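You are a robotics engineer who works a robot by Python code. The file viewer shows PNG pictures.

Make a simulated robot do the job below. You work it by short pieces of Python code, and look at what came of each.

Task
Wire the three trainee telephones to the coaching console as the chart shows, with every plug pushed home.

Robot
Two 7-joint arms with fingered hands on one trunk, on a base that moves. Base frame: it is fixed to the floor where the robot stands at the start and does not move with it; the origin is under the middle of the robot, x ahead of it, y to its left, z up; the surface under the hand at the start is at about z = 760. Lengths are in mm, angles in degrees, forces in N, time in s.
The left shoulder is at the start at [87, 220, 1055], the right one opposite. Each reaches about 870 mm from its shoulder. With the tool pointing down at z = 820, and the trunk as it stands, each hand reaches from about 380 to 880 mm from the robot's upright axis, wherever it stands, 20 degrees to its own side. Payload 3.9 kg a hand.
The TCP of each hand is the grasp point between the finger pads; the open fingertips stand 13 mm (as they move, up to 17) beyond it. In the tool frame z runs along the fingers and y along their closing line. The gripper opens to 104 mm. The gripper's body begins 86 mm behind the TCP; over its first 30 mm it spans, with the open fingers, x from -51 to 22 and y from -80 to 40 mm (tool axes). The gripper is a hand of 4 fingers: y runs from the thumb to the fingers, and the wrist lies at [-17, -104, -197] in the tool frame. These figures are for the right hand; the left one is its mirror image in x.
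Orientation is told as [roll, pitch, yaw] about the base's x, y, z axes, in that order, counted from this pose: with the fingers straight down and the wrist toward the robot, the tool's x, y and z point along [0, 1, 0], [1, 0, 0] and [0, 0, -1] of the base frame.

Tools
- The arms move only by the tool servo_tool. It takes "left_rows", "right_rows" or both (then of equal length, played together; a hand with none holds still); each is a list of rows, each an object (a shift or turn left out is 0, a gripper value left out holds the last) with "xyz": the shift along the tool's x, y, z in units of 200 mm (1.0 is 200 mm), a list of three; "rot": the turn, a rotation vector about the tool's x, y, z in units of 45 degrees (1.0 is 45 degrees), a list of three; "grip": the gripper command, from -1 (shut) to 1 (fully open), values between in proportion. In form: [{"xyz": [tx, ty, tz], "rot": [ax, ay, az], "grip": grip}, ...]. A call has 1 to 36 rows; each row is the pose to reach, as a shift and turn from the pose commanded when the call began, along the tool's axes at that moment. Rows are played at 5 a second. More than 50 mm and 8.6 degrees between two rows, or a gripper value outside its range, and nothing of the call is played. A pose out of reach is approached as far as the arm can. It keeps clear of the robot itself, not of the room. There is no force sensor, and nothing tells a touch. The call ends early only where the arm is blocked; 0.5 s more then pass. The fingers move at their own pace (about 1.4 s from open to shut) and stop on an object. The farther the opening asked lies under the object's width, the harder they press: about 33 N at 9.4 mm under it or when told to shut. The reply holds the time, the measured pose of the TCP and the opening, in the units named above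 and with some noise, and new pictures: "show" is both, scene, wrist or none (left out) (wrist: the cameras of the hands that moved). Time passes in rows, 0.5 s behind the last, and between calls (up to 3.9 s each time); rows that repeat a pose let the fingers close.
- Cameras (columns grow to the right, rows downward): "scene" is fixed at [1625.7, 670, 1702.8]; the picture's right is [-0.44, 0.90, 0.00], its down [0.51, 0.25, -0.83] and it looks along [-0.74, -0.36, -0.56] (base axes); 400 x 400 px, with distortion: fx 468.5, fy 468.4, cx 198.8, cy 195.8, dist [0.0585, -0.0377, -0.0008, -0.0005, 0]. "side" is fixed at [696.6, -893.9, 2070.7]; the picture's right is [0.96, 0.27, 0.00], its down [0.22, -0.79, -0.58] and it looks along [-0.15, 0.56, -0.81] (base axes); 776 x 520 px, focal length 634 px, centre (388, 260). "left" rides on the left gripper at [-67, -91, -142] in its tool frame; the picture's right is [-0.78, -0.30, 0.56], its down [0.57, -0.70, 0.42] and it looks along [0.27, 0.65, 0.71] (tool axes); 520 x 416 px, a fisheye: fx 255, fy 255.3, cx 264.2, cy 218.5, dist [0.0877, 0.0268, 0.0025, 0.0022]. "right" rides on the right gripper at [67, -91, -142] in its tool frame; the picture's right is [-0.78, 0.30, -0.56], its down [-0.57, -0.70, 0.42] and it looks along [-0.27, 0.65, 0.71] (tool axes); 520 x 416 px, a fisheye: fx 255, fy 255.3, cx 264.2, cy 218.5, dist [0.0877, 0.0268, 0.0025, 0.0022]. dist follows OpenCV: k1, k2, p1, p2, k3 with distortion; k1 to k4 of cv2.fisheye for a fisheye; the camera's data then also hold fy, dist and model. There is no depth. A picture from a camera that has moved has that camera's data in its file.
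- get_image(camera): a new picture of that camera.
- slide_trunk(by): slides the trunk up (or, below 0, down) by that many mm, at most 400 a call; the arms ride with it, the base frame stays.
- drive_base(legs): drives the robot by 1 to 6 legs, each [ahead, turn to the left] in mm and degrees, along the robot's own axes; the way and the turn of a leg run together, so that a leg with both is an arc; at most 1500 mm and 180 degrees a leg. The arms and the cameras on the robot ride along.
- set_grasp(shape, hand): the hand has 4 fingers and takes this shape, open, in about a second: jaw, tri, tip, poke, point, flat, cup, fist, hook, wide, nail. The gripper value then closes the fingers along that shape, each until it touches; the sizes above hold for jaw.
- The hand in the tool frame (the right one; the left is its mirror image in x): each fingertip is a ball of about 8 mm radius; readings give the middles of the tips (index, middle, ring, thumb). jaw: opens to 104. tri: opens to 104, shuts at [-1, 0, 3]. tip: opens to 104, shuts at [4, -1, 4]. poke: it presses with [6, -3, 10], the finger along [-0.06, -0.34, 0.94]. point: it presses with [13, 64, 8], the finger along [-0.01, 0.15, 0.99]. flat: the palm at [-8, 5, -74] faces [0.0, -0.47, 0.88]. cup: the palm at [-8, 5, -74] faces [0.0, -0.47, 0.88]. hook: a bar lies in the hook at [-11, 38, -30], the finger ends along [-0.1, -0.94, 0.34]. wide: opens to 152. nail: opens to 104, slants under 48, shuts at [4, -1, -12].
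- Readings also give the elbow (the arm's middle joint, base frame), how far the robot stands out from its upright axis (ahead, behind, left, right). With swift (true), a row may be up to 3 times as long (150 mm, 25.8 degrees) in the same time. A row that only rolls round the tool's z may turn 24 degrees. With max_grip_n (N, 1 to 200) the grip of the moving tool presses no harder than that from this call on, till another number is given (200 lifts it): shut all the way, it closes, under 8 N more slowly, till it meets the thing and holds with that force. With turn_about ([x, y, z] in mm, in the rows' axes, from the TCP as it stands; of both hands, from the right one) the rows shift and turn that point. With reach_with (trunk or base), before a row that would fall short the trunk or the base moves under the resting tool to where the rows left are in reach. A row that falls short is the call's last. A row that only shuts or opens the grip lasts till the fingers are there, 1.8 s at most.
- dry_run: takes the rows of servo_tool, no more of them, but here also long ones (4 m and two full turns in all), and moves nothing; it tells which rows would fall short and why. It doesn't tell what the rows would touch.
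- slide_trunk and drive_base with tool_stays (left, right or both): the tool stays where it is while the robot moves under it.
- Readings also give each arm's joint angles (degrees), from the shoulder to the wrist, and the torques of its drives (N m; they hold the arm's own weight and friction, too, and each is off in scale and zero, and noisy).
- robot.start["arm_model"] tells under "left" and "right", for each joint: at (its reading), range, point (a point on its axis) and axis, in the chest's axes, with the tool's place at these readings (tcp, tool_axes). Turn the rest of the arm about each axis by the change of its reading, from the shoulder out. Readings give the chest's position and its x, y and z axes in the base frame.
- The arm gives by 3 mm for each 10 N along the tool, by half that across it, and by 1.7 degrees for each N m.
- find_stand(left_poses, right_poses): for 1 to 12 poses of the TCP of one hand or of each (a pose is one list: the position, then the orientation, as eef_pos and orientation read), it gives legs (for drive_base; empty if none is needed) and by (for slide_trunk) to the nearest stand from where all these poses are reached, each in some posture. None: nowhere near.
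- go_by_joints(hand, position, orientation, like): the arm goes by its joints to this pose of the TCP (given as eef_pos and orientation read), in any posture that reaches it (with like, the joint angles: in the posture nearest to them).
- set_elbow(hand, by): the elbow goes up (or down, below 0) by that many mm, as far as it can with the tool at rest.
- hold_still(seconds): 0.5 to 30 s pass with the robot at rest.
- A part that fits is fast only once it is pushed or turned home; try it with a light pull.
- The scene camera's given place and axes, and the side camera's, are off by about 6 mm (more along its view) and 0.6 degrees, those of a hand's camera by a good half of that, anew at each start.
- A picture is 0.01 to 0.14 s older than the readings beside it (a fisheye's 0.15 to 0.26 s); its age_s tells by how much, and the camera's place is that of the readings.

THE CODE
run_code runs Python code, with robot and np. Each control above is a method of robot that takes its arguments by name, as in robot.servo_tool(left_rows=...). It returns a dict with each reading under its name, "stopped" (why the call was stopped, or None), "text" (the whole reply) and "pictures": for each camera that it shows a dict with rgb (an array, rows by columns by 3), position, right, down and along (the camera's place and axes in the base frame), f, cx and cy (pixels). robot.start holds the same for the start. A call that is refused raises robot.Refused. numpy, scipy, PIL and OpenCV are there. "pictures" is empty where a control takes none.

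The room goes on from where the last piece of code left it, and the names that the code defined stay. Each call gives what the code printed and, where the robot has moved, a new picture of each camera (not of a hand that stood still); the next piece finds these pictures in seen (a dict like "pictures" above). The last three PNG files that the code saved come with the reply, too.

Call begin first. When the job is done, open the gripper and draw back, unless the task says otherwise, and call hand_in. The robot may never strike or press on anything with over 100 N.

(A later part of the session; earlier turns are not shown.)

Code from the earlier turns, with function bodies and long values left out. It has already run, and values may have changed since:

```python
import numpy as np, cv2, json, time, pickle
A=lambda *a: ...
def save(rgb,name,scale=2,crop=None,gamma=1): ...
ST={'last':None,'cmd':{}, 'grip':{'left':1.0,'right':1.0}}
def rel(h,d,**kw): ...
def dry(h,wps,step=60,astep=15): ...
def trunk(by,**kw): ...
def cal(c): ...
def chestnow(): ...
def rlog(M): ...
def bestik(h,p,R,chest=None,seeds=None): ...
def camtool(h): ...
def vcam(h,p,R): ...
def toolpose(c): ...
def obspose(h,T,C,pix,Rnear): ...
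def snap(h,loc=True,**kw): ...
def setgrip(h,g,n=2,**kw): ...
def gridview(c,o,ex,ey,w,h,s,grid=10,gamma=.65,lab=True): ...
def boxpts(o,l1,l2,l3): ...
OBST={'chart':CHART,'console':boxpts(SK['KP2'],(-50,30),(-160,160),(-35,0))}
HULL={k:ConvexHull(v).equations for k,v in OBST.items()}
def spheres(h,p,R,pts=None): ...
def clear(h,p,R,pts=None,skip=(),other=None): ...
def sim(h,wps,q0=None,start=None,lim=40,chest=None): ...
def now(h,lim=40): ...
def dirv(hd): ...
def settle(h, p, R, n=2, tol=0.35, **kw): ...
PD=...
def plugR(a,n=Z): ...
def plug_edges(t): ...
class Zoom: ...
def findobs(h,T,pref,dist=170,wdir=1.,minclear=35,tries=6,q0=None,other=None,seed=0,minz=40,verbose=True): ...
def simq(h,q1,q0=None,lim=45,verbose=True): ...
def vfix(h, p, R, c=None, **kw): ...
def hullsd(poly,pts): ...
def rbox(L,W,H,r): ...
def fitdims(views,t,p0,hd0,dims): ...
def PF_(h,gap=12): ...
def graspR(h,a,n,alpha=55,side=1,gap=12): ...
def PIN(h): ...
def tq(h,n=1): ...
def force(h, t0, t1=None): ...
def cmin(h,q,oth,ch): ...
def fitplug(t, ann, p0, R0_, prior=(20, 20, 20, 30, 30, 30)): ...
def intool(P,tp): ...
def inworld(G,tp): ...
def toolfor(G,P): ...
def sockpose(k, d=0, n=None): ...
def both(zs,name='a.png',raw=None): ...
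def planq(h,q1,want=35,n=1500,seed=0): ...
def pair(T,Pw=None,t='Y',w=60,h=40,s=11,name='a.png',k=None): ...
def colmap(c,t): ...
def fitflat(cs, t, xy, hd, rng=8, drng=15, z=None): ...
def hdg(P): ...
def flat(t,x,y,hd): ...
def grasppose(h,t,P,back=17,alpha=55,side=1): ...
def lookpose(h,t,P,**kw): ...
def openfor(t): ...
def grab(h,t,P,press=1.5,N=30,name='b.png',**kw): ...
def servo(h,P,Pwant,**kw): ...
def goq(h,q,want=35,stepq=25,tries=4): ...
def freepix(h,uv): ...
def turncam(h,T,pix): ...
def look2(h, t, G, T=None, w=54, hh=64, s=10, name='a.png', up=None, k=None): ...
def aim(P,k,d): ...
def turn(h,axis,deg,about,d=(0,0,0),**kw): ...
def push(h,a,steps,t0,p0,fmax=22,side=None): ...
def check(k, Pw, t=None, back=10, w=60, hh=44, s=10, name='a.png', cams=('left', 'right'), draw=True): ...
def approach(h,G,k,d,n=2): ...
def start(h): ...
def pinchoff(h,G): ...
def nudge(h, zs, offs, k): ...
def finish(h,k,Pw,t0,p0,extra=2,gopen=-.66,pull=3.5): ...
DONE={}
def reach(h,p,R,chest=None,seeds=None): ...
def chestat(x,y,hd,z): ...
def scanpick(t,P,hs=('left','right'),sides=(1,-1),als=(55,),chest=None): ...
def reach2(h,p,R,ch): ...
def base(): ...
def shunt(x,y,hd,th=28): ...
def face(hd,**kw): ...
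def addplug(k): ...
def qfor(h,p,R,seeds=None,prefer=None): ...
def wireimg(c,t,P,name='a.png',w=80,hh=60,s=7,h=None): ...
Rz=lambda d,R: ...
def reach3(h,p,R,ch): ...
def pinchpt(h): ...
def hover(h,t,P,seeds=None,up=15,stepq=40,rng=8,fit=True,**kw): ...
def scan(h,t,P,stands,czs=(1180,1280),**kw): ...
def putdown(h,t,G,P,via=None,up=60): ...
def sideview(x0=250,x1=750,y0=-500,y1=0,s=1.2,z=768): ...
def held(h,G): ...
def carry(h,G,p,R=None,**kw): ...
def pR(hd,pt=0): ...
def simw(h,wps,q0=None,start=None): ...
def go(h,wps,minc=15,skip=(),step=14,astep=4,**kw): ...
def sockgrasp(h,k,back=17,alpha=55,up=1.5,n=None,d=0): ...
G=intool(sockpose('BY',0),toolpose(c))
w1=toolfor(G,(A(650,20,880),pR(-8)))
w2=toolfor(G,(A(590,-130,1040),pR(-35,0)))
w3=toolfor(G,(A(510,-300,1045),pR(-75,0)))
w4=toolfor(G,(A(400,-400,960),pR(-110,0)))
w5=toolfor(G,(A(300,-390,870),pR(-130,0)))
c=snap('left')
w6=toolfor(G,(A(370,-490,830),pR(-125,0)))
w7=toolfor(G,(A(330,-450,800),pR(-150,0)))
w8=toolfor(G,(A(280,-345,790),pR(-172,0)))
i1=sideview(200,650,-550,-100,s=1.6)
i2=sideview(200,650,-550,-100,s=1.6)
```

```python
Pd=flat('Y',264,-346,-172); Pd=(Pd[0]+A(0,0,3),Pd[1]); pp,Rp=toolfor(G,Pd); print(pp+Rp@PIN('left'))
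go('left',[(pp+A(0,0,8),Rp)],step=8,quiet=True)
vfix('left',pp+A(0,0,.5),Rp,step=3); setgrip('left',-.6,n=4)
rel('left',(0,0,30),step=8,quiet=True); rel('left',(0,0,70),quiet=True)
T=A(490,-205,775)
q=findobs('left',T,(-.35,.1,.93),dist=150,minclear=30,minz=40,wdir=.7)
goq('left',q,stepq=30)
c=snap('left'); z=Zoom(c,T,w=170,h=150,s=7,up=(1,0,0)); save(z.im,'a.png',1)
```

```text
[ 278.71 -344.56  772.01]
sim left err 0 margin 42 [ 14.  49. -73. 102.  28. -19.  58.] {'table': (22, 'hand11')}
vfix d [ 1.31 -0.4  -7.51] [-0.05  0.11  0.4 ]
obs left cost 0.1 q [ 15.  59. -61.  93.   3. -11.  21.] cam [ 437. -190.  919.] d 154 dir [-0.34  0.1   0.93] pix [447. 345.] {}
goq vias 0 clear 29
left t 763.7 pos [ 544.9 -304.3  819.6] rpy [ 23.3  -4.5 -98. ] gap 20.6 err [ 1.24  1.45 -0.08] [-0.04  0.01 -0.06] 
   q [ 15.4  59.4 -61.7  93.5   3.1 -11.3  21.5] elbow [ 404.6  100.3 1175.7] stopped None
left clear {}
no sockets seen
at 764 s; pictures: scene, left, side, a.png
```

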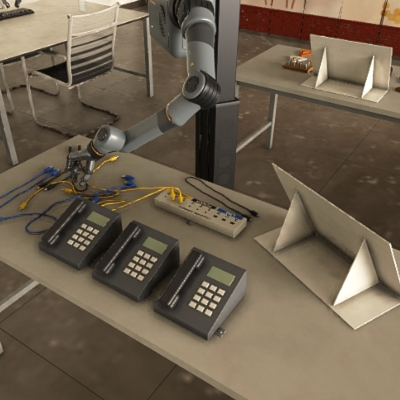

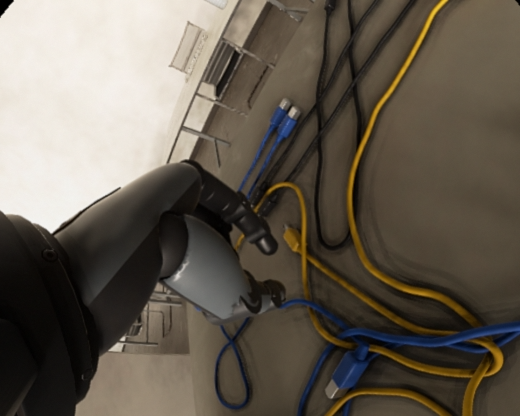

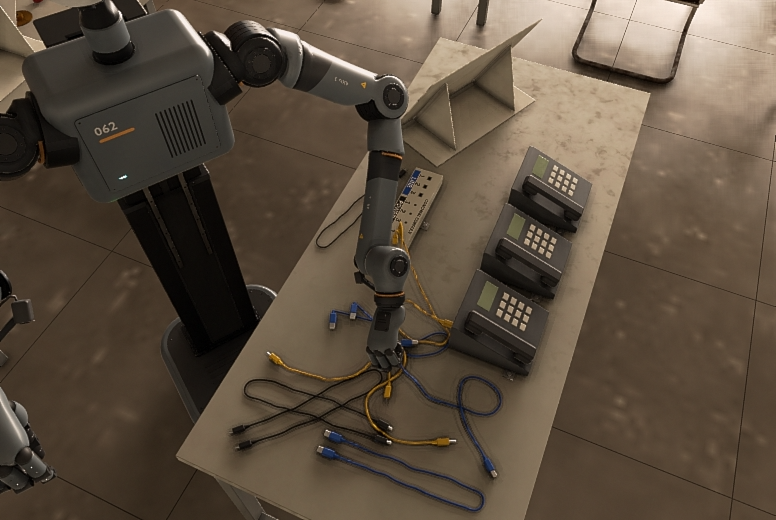

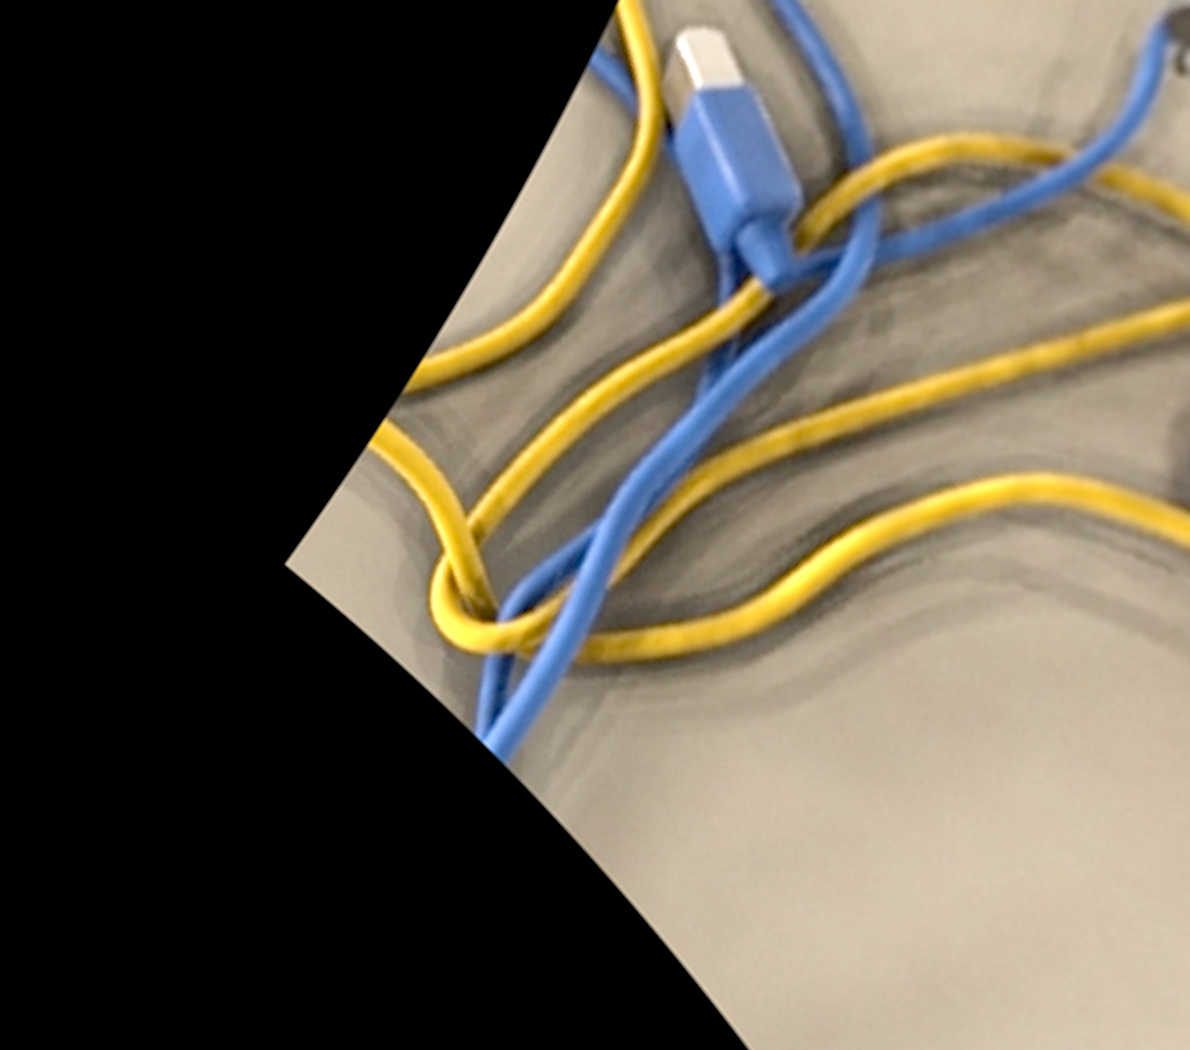

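```python
rel('left',(-20,20,70),quiet=True)
Ps2=flat('L',415,-192,-82)
Ps2,c=hover('left','L',Ps2,seeds=[[-27,23,-51,112,-49,-65,138]],rng=10)
save(c['rgb'],'b.png',2,gamma=.7)
```

```text
qfor [-51.  45. -26. 131. -38. -49. 139.] margin 13
goq vias 0 clear 35
left t 770.0 pos [ 407.9 -129.7  909.4] rpy [-34.7   7.1  22.5] gap 23.1 err [ 0.43 -0.38 -0.08] [-0.26 -0.09  0.22] 
   q [-51.9  41.6 -24.1 130.8 -37.7 -47.3 135.4] elbow [ 136.1  241.2 1195.4] stopped None
left clear {}
left clear {}
loc left ['KL3', 'KP1', 'KP2', 'KP3', 'AL', 'AP', 'AY', 'BL', 'BP', 'BY', 'CL', 'CP'] shift [ 1.47 -2.17  0.88] [ 0.02 -0.09 -0.03] rms 0.06
flat fit [ 416.85 -188.63  -77.09] score 0.55
at 772 s; pictures: scene, left, side, a.png, b.png
```

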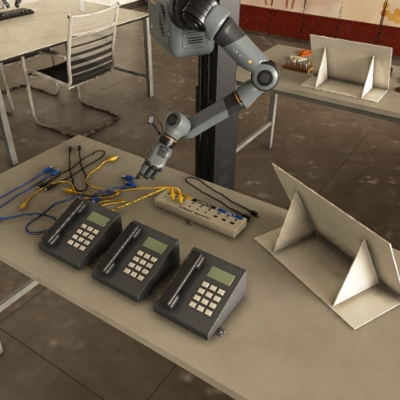

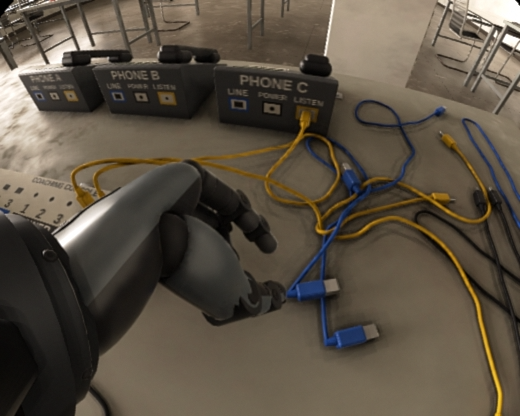

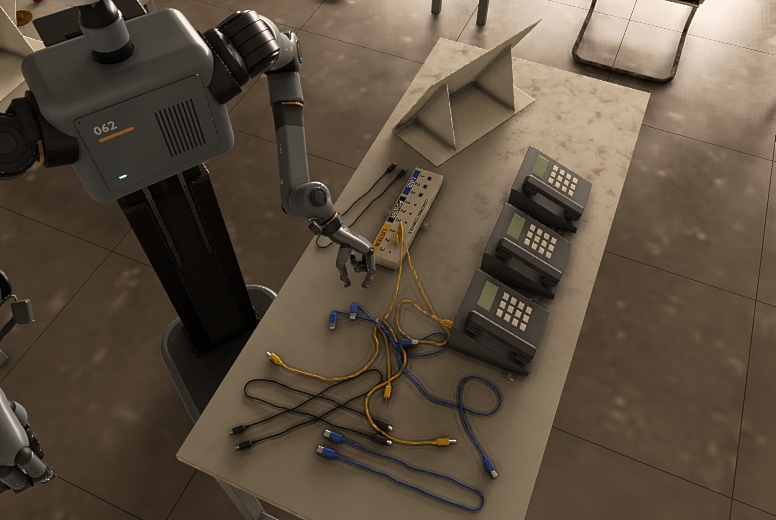

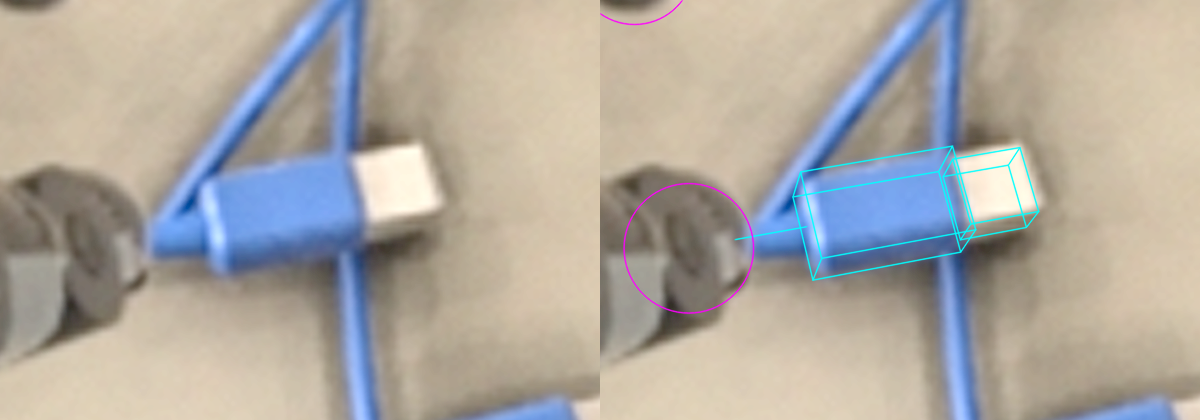

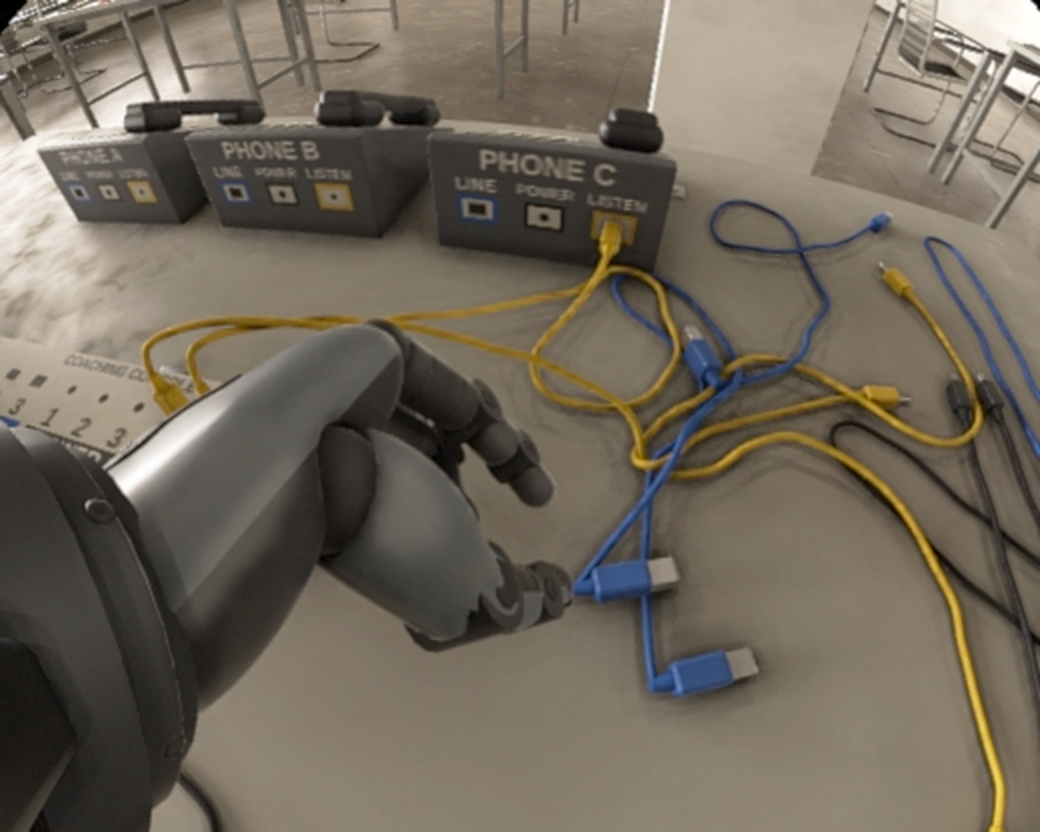

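```python
Ps2,sc=fitflat([c],'L',Ps2[0],hdg(Ps2),rng=3,z=770.8)
setgrip('left',-.6,n=2)
G=grab('left','L',Ps2,back=12.5,press=0.3,lift=30)
```

```text
flat fit [ 415.86 -188.09  -77.25] score 0.56
vfix d [  4.71 -37.41 -27.89] [-0.02  0.09  4.63]
vfix d [ -0.64  -0.6  -18.25] [-0.3  -0.1  -0.04]
vfix d [ 2.22 -0.56 -5.34] [0.14 0.15 0.02]
F [0.6  0.45 1.42]
tool off [ 1.15 -0.28  1.31]
gaps 5.6 3.5 0.0
at 784 s; pictures: scene, left, side, b.png
```

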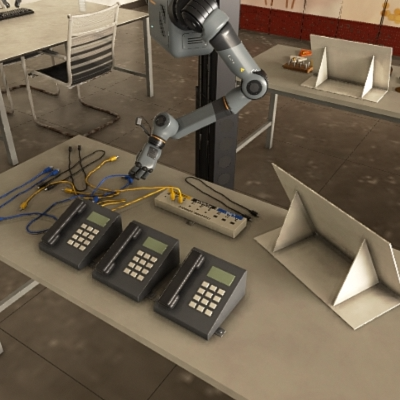

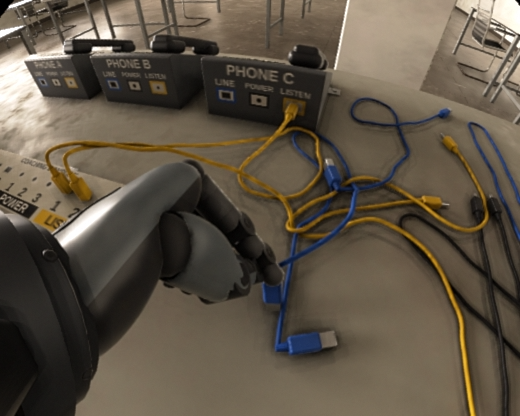

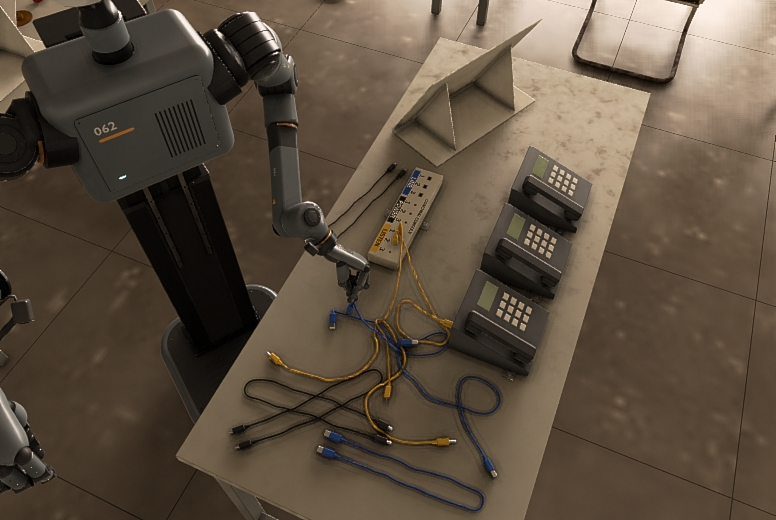

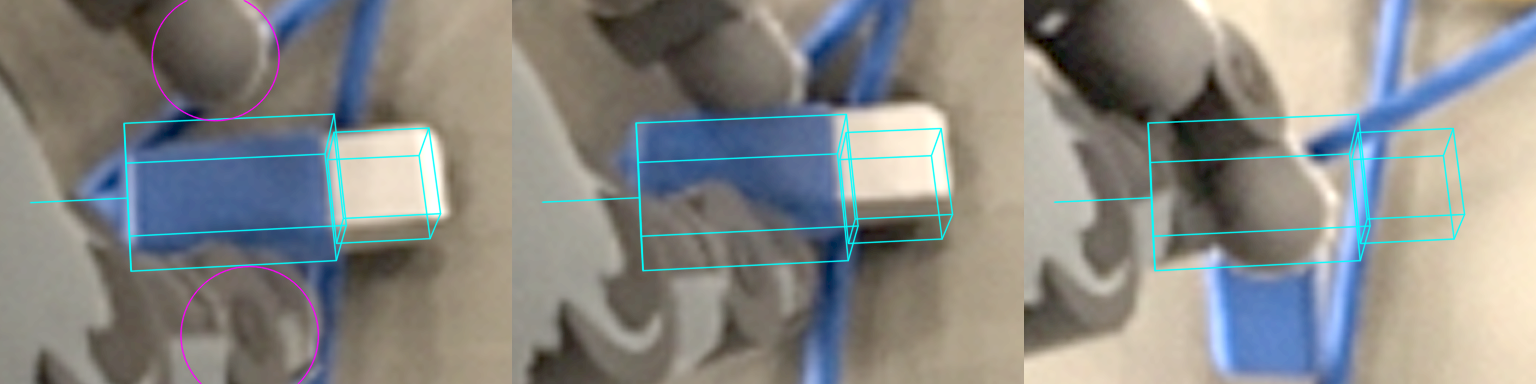

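```python
def pinpose(h,pt,hd,pitch=0,t='L',alpha=55):
    R=graspR(h,pR(hd,pitch)[:,0],pR(hd,pitch)[:,2],alpha,1,PD[t]['W']-3); return A(pt)-R@PIN(h),R
def pinnow(h): p,R=ST['cmd'][h]; return p+R@PIN(h)
print(pinnow('left'))
wps=[pinpose('left',(450,-205,865),-65),pinpose('left',(520,-235,905),-45),pinpose('left',(590,-265,905),-25)]
go('left',wps,step=10)
c=snap('left'); save(c['rgb'],'b.png',2,gamma=.7)
```

```text
[ 413.76 -174.02  807.23]
sim left err 0 margin 21 [  5.  -2. -13.  86. -44. -94. 147.] {}
left t 789.6 pos [ 583.3 -262.5  904.4] rpy [-34.3   7.   79.5] gap 1.0 err [-1.73  0.69 -1.04] [0.1  0.12 0.18] 
   q [  6.5   7.6 -21.   87.6 -33.2 -98.9 153.4] elbow [ 252.3  -36.4 1051.2] stopped None
loc left ['KL1', 'KL2', 'KL3', 'KP1', 'KP2', 'KP3'] shift [-0.38 -0.51 -0.09] [ 0.01 -0.04 -0.  ] rms 0.17
at 790 s; pictures: scene, left, side, b.png
```

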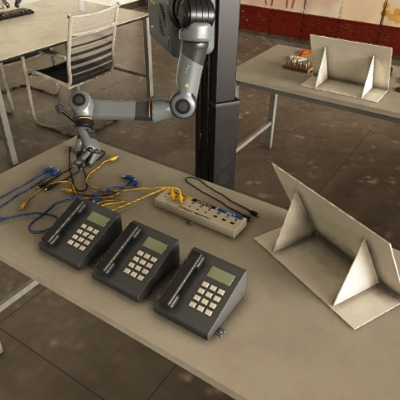

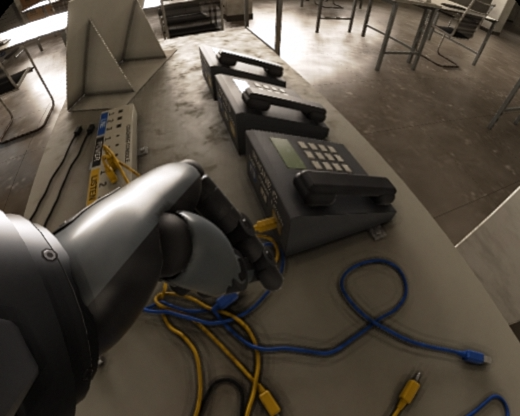

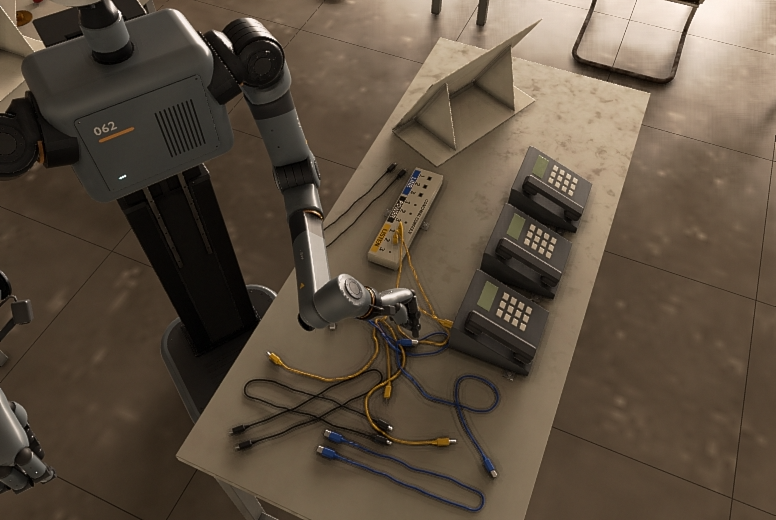

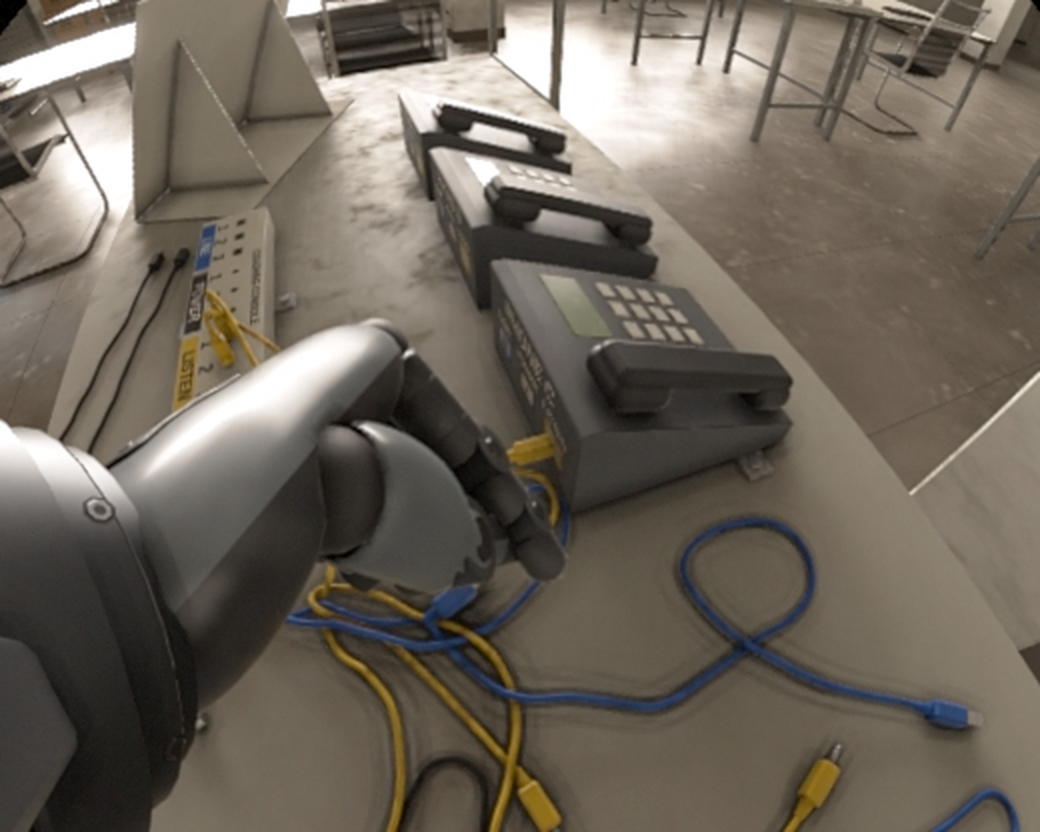

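```python
setgrip('left',-.54,n=2)
pk,Rk=lookpose('left','L',flat('L',400,-185,-82))
go('left',[(pk+A(0,0,70),Rk),(pk+A(0,0,15),Rk)],step=20)
c=snap('left'); z=Zoom(c,A(420,-185,770),w=170,h=150,s=7,up=(1,0,0)); save(z.im,'a.png',1)
```

```text
sim left err 0 margin 13 [-49.  32. -26. 113. -50. -37. 143.] {'console': (30, 'hand11')}
left t 795.2 pos [ 389.7 -122.4  822.2] rpy [-34.6   7.2  22.4] gap 22.8 err [-1.18  1.    0.06] [-0.19  0.05  0.12] 
   q [-45.1  41.  -31.3 113.1 -50.  -42.2 152.1] elbow [ 154.5  226.3 1171.8] stopped None
loc left ['KL2', 'KL3', 'KP1', 'KP2', 'KP3', 'AL', 'AP', 'AY', 'BL', 'BP', 'BY', 'CL', 'CP'] shift [-0.18 -1.81  0.54] [ 0.05 -0.04 -0.07] rms 0.08
at 796 s; pictures: scene, left, side, a.png
```

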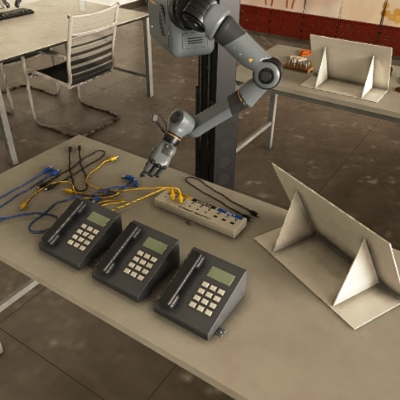

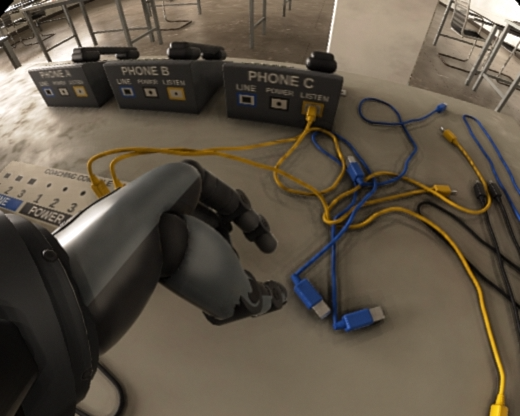

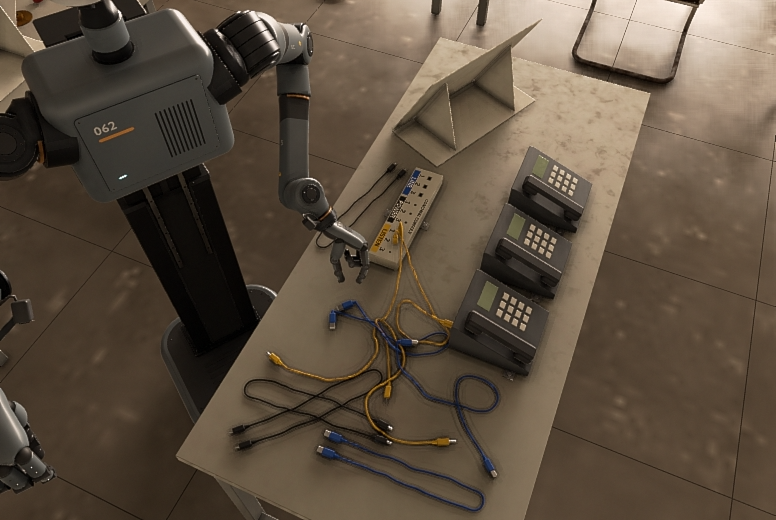

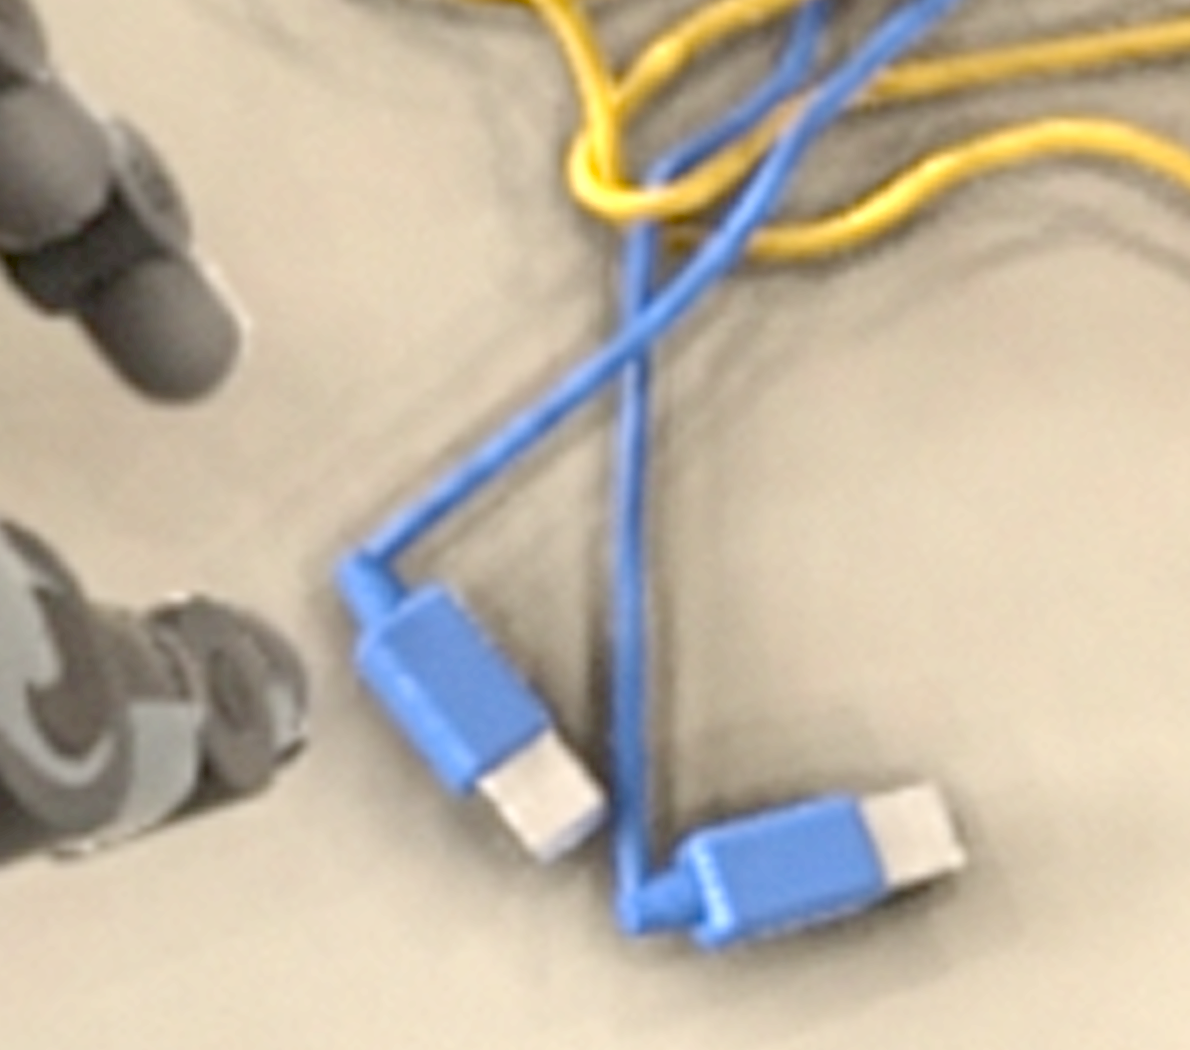

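```python
Ps2,sc=fitflat([c],'L',(387,-174),-142,rng=5)
pk,Rk=lookpose('left','L',Ps2)
go('left',[(pk+A(0,0,40),Rk),(pk+A(0,0,15),Rk)],step=15,quiet=True)
c2=snap('left'); Ps2,sc=fitflat([c,c2],'L',Ps2[0],hdg(Ps2),rng=3); wireimg(c2,'L',Ps2,h='left',w=100,hh=70,s=6)
```

```text
flat fit [ 384.42 -173.03 -141.22] score 0.83
sim left err 0 margin 20 [-27.  68. -33. 100. -28.   9. 119.] {'console': (33, 'hand11'), 'plugKY2': (32, 'hand15')}
loc left ['KY3', 'CL', 'CP'] shift [0.61 0.86 0.56] [ 0.01 -0.08 -0.  ] rms 0.04
flat fit [ 384.45 -173.05 -140.96] score 0.83
at 800 s; pictures: scene, left, side, a.png
```

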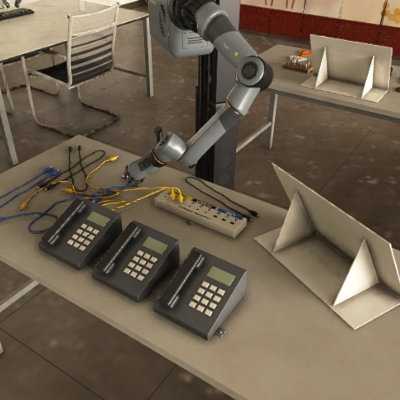

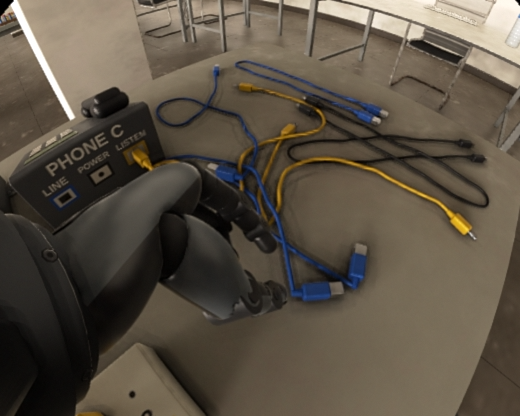

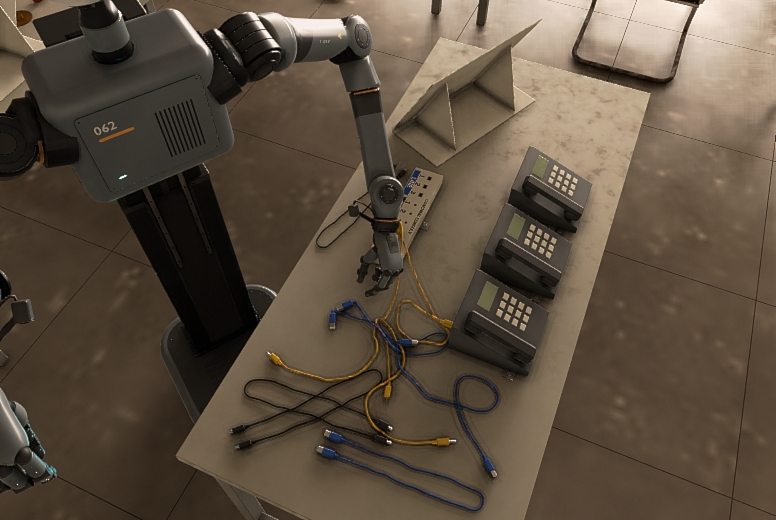

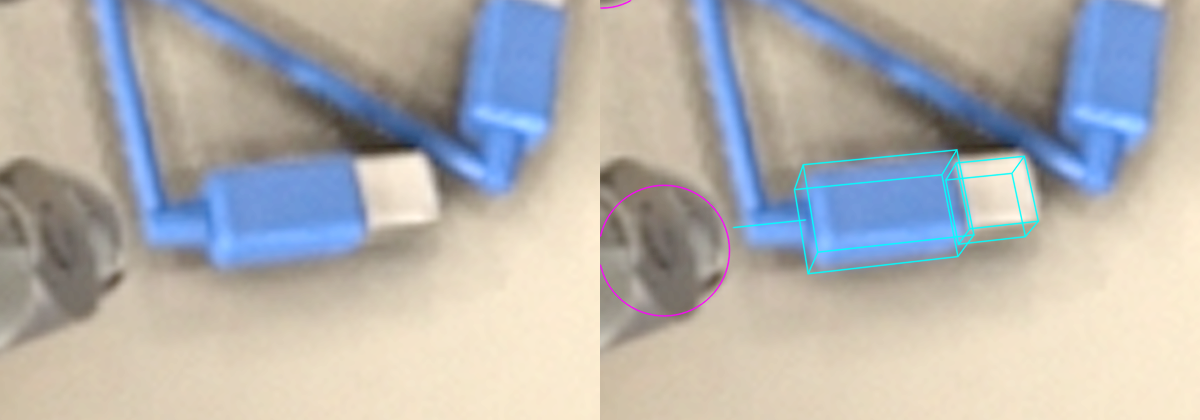

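```python
Ps2=(Ps2[0]+Ps2[1][:,0]*.6,Ps2[1])
setgrip('left',-.58,n=2)
G=grab('left','L',Ps2,back=16,press=1.5,lift=25)
```

```text
vfix d [-31.96 -24.76 -28.64] [-0.16  0.05  0.06]
vfix d [  0.81  -0.88 -16.87] [-0.12  0.07  0.06]
vfix d [ 0.18  0.57 -6.63] [-0.16  0.04  0.01]
F [0.46 0.56 3.56]
tool off [ 0.36  0.06 -0.07]
gaps 7.2 7.3 6.4
at 811 s; pictures: scene, left, side, b.png
```

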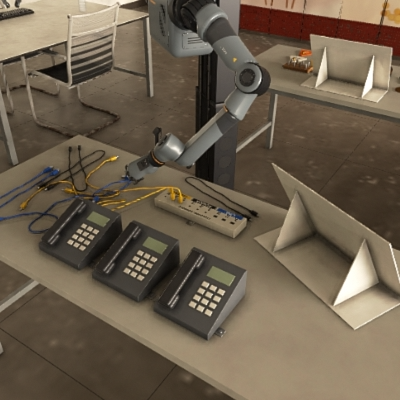

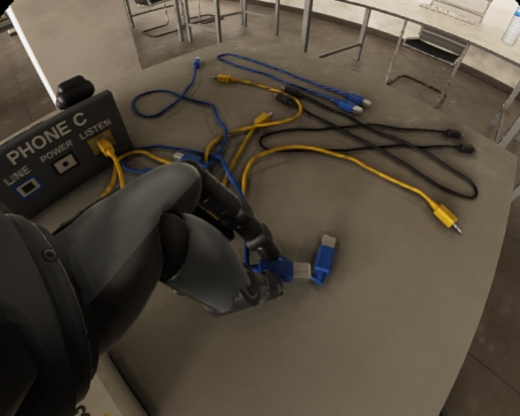

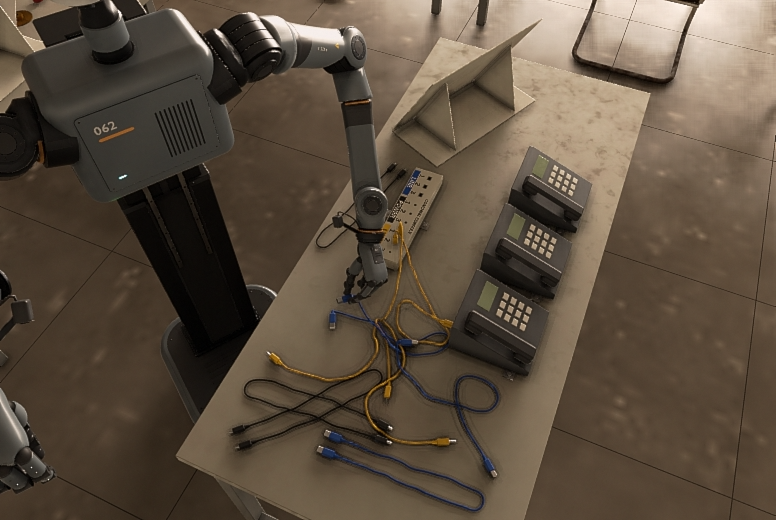

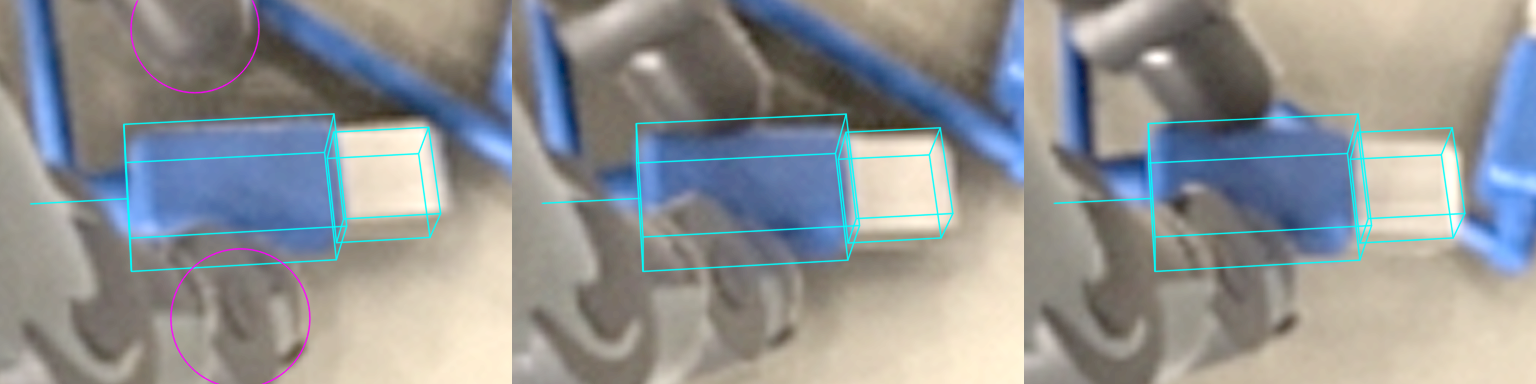

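```python
wps=[pinpose('left',(440,-200,860),-115),pinpose('left',(510,-230,910),-80),pinpose('left',(590,-260,915),-45)]
go('left',wps,step=10)
c=snap('left'); z=wireimg(c,'L',inworld(G,toolpose(c)),w=100,hh=70,s=6)
save(sideview(400,850,-450,-100,s=2),'b.png',1)
```

```text
sim left err 0 margin 23 [ -2.  13. -21.  99. -32. -86. 137.] {}
left t 816.7 pos [ 586.1 -257.8  915.6] rpy [-34.1   7.2  59.6] gap 6.3 err [ 0.15 -1.21  0.16] [0.07 0.35 0.25] 
   q [  5.1  35.  -37.5 103.9 -11.9 -93.6 155.2] elbow [ 325.5   60.1 1092.1] stopped None
loc left ['KL1', 'KL2', 'KL3', 'KP1', 'KP2'] shift [ 0.54 -0.03 -0.1 ] [ 0.06  0.   -0.03] rms 0.04
at 817 s; pictures: scene, left, side, a.png, b.png
```

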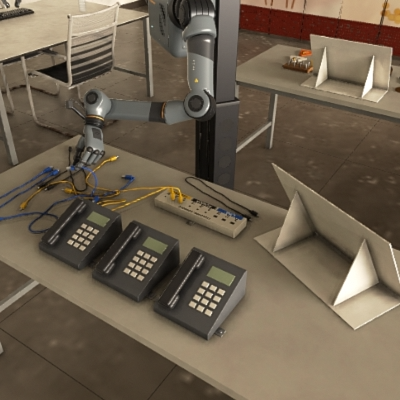

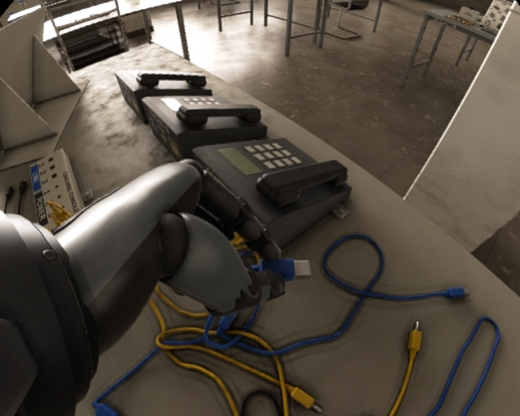

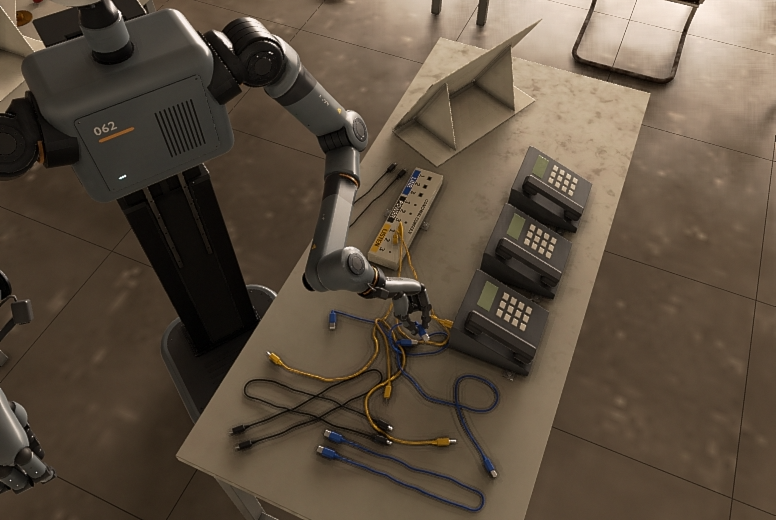

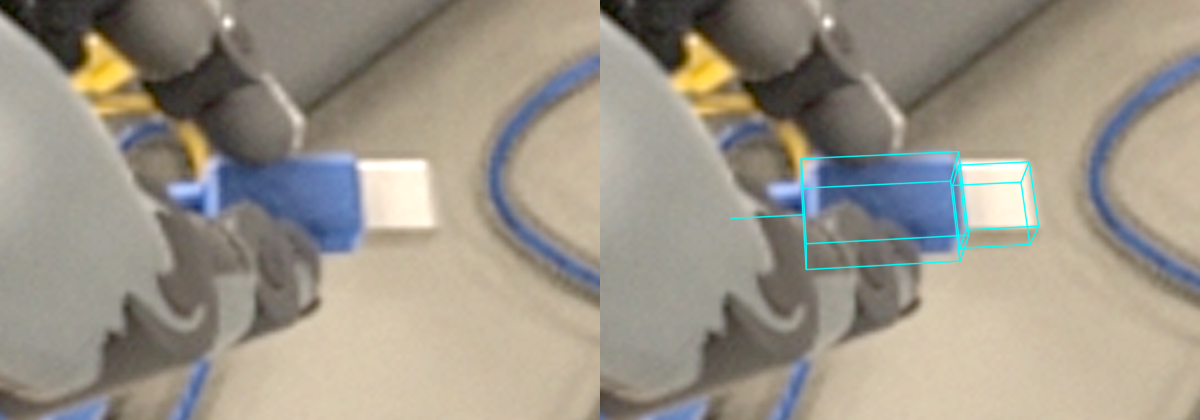

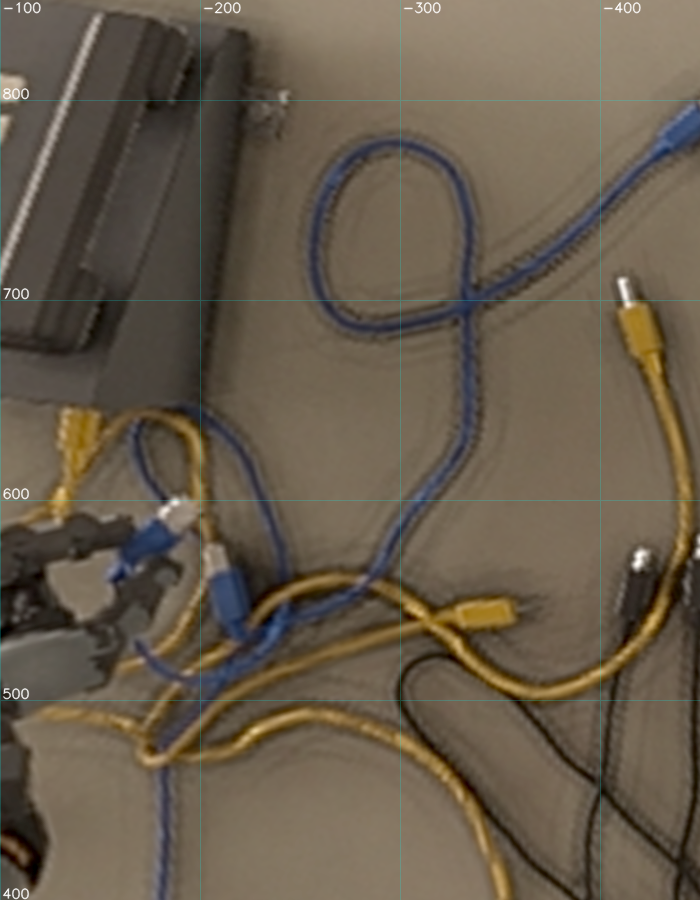

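```python
wps=[pinpose('left',(670,-290,880),-30),pinpose('left',(720,-300,815),-22)]
go('left',wps,step=10,quiet=True); i1=sideview(400,850,-450,-100,s=2)
go('left',[pinpose('left',(660,-283,795),-22)],step=10)
save(np.hstack([i1,sideview(400,850,-450,-100,s=2)]),'b.png',1)
c=snap('left'); save(c['rgb'],'a.png',2,gamma=.7)
```

```text
sim left err 0 margin 6 [ 39.   4.  -8.  24. -33. -70. 166.] {'phoneC': (27, 'hand11'), 'hsC': (25, 'hand2')}
sim left err 0 margin 3 [ 24.   3. -12.  44. -35. -77. 166.] {'phoneC': (20, 'hand4'), 'hsC': (28, 'hand4')}
left t 823.5 pos [ 653.7 -280.2  795.8] rpy [-34.5   7.1  82.2] gap 6.2 err [-1.24  1.25  0.36] [-0.03 -0.06 -0.1 ] 
   q [ 24.9  12.9 -32.5  49.2 -15.3 -81.8 172.4] elbow [ 326.2  -88.5 1088. ] stopped None
loc left ['KP1', 'KP2', 'KP3', 'KY3'] shift [-0.86 -1.35  0.11] [ 0.03 -0.05  0.01] rms 0.10
at 825 s; pictures: scene, left, side, b.png, a.png
```

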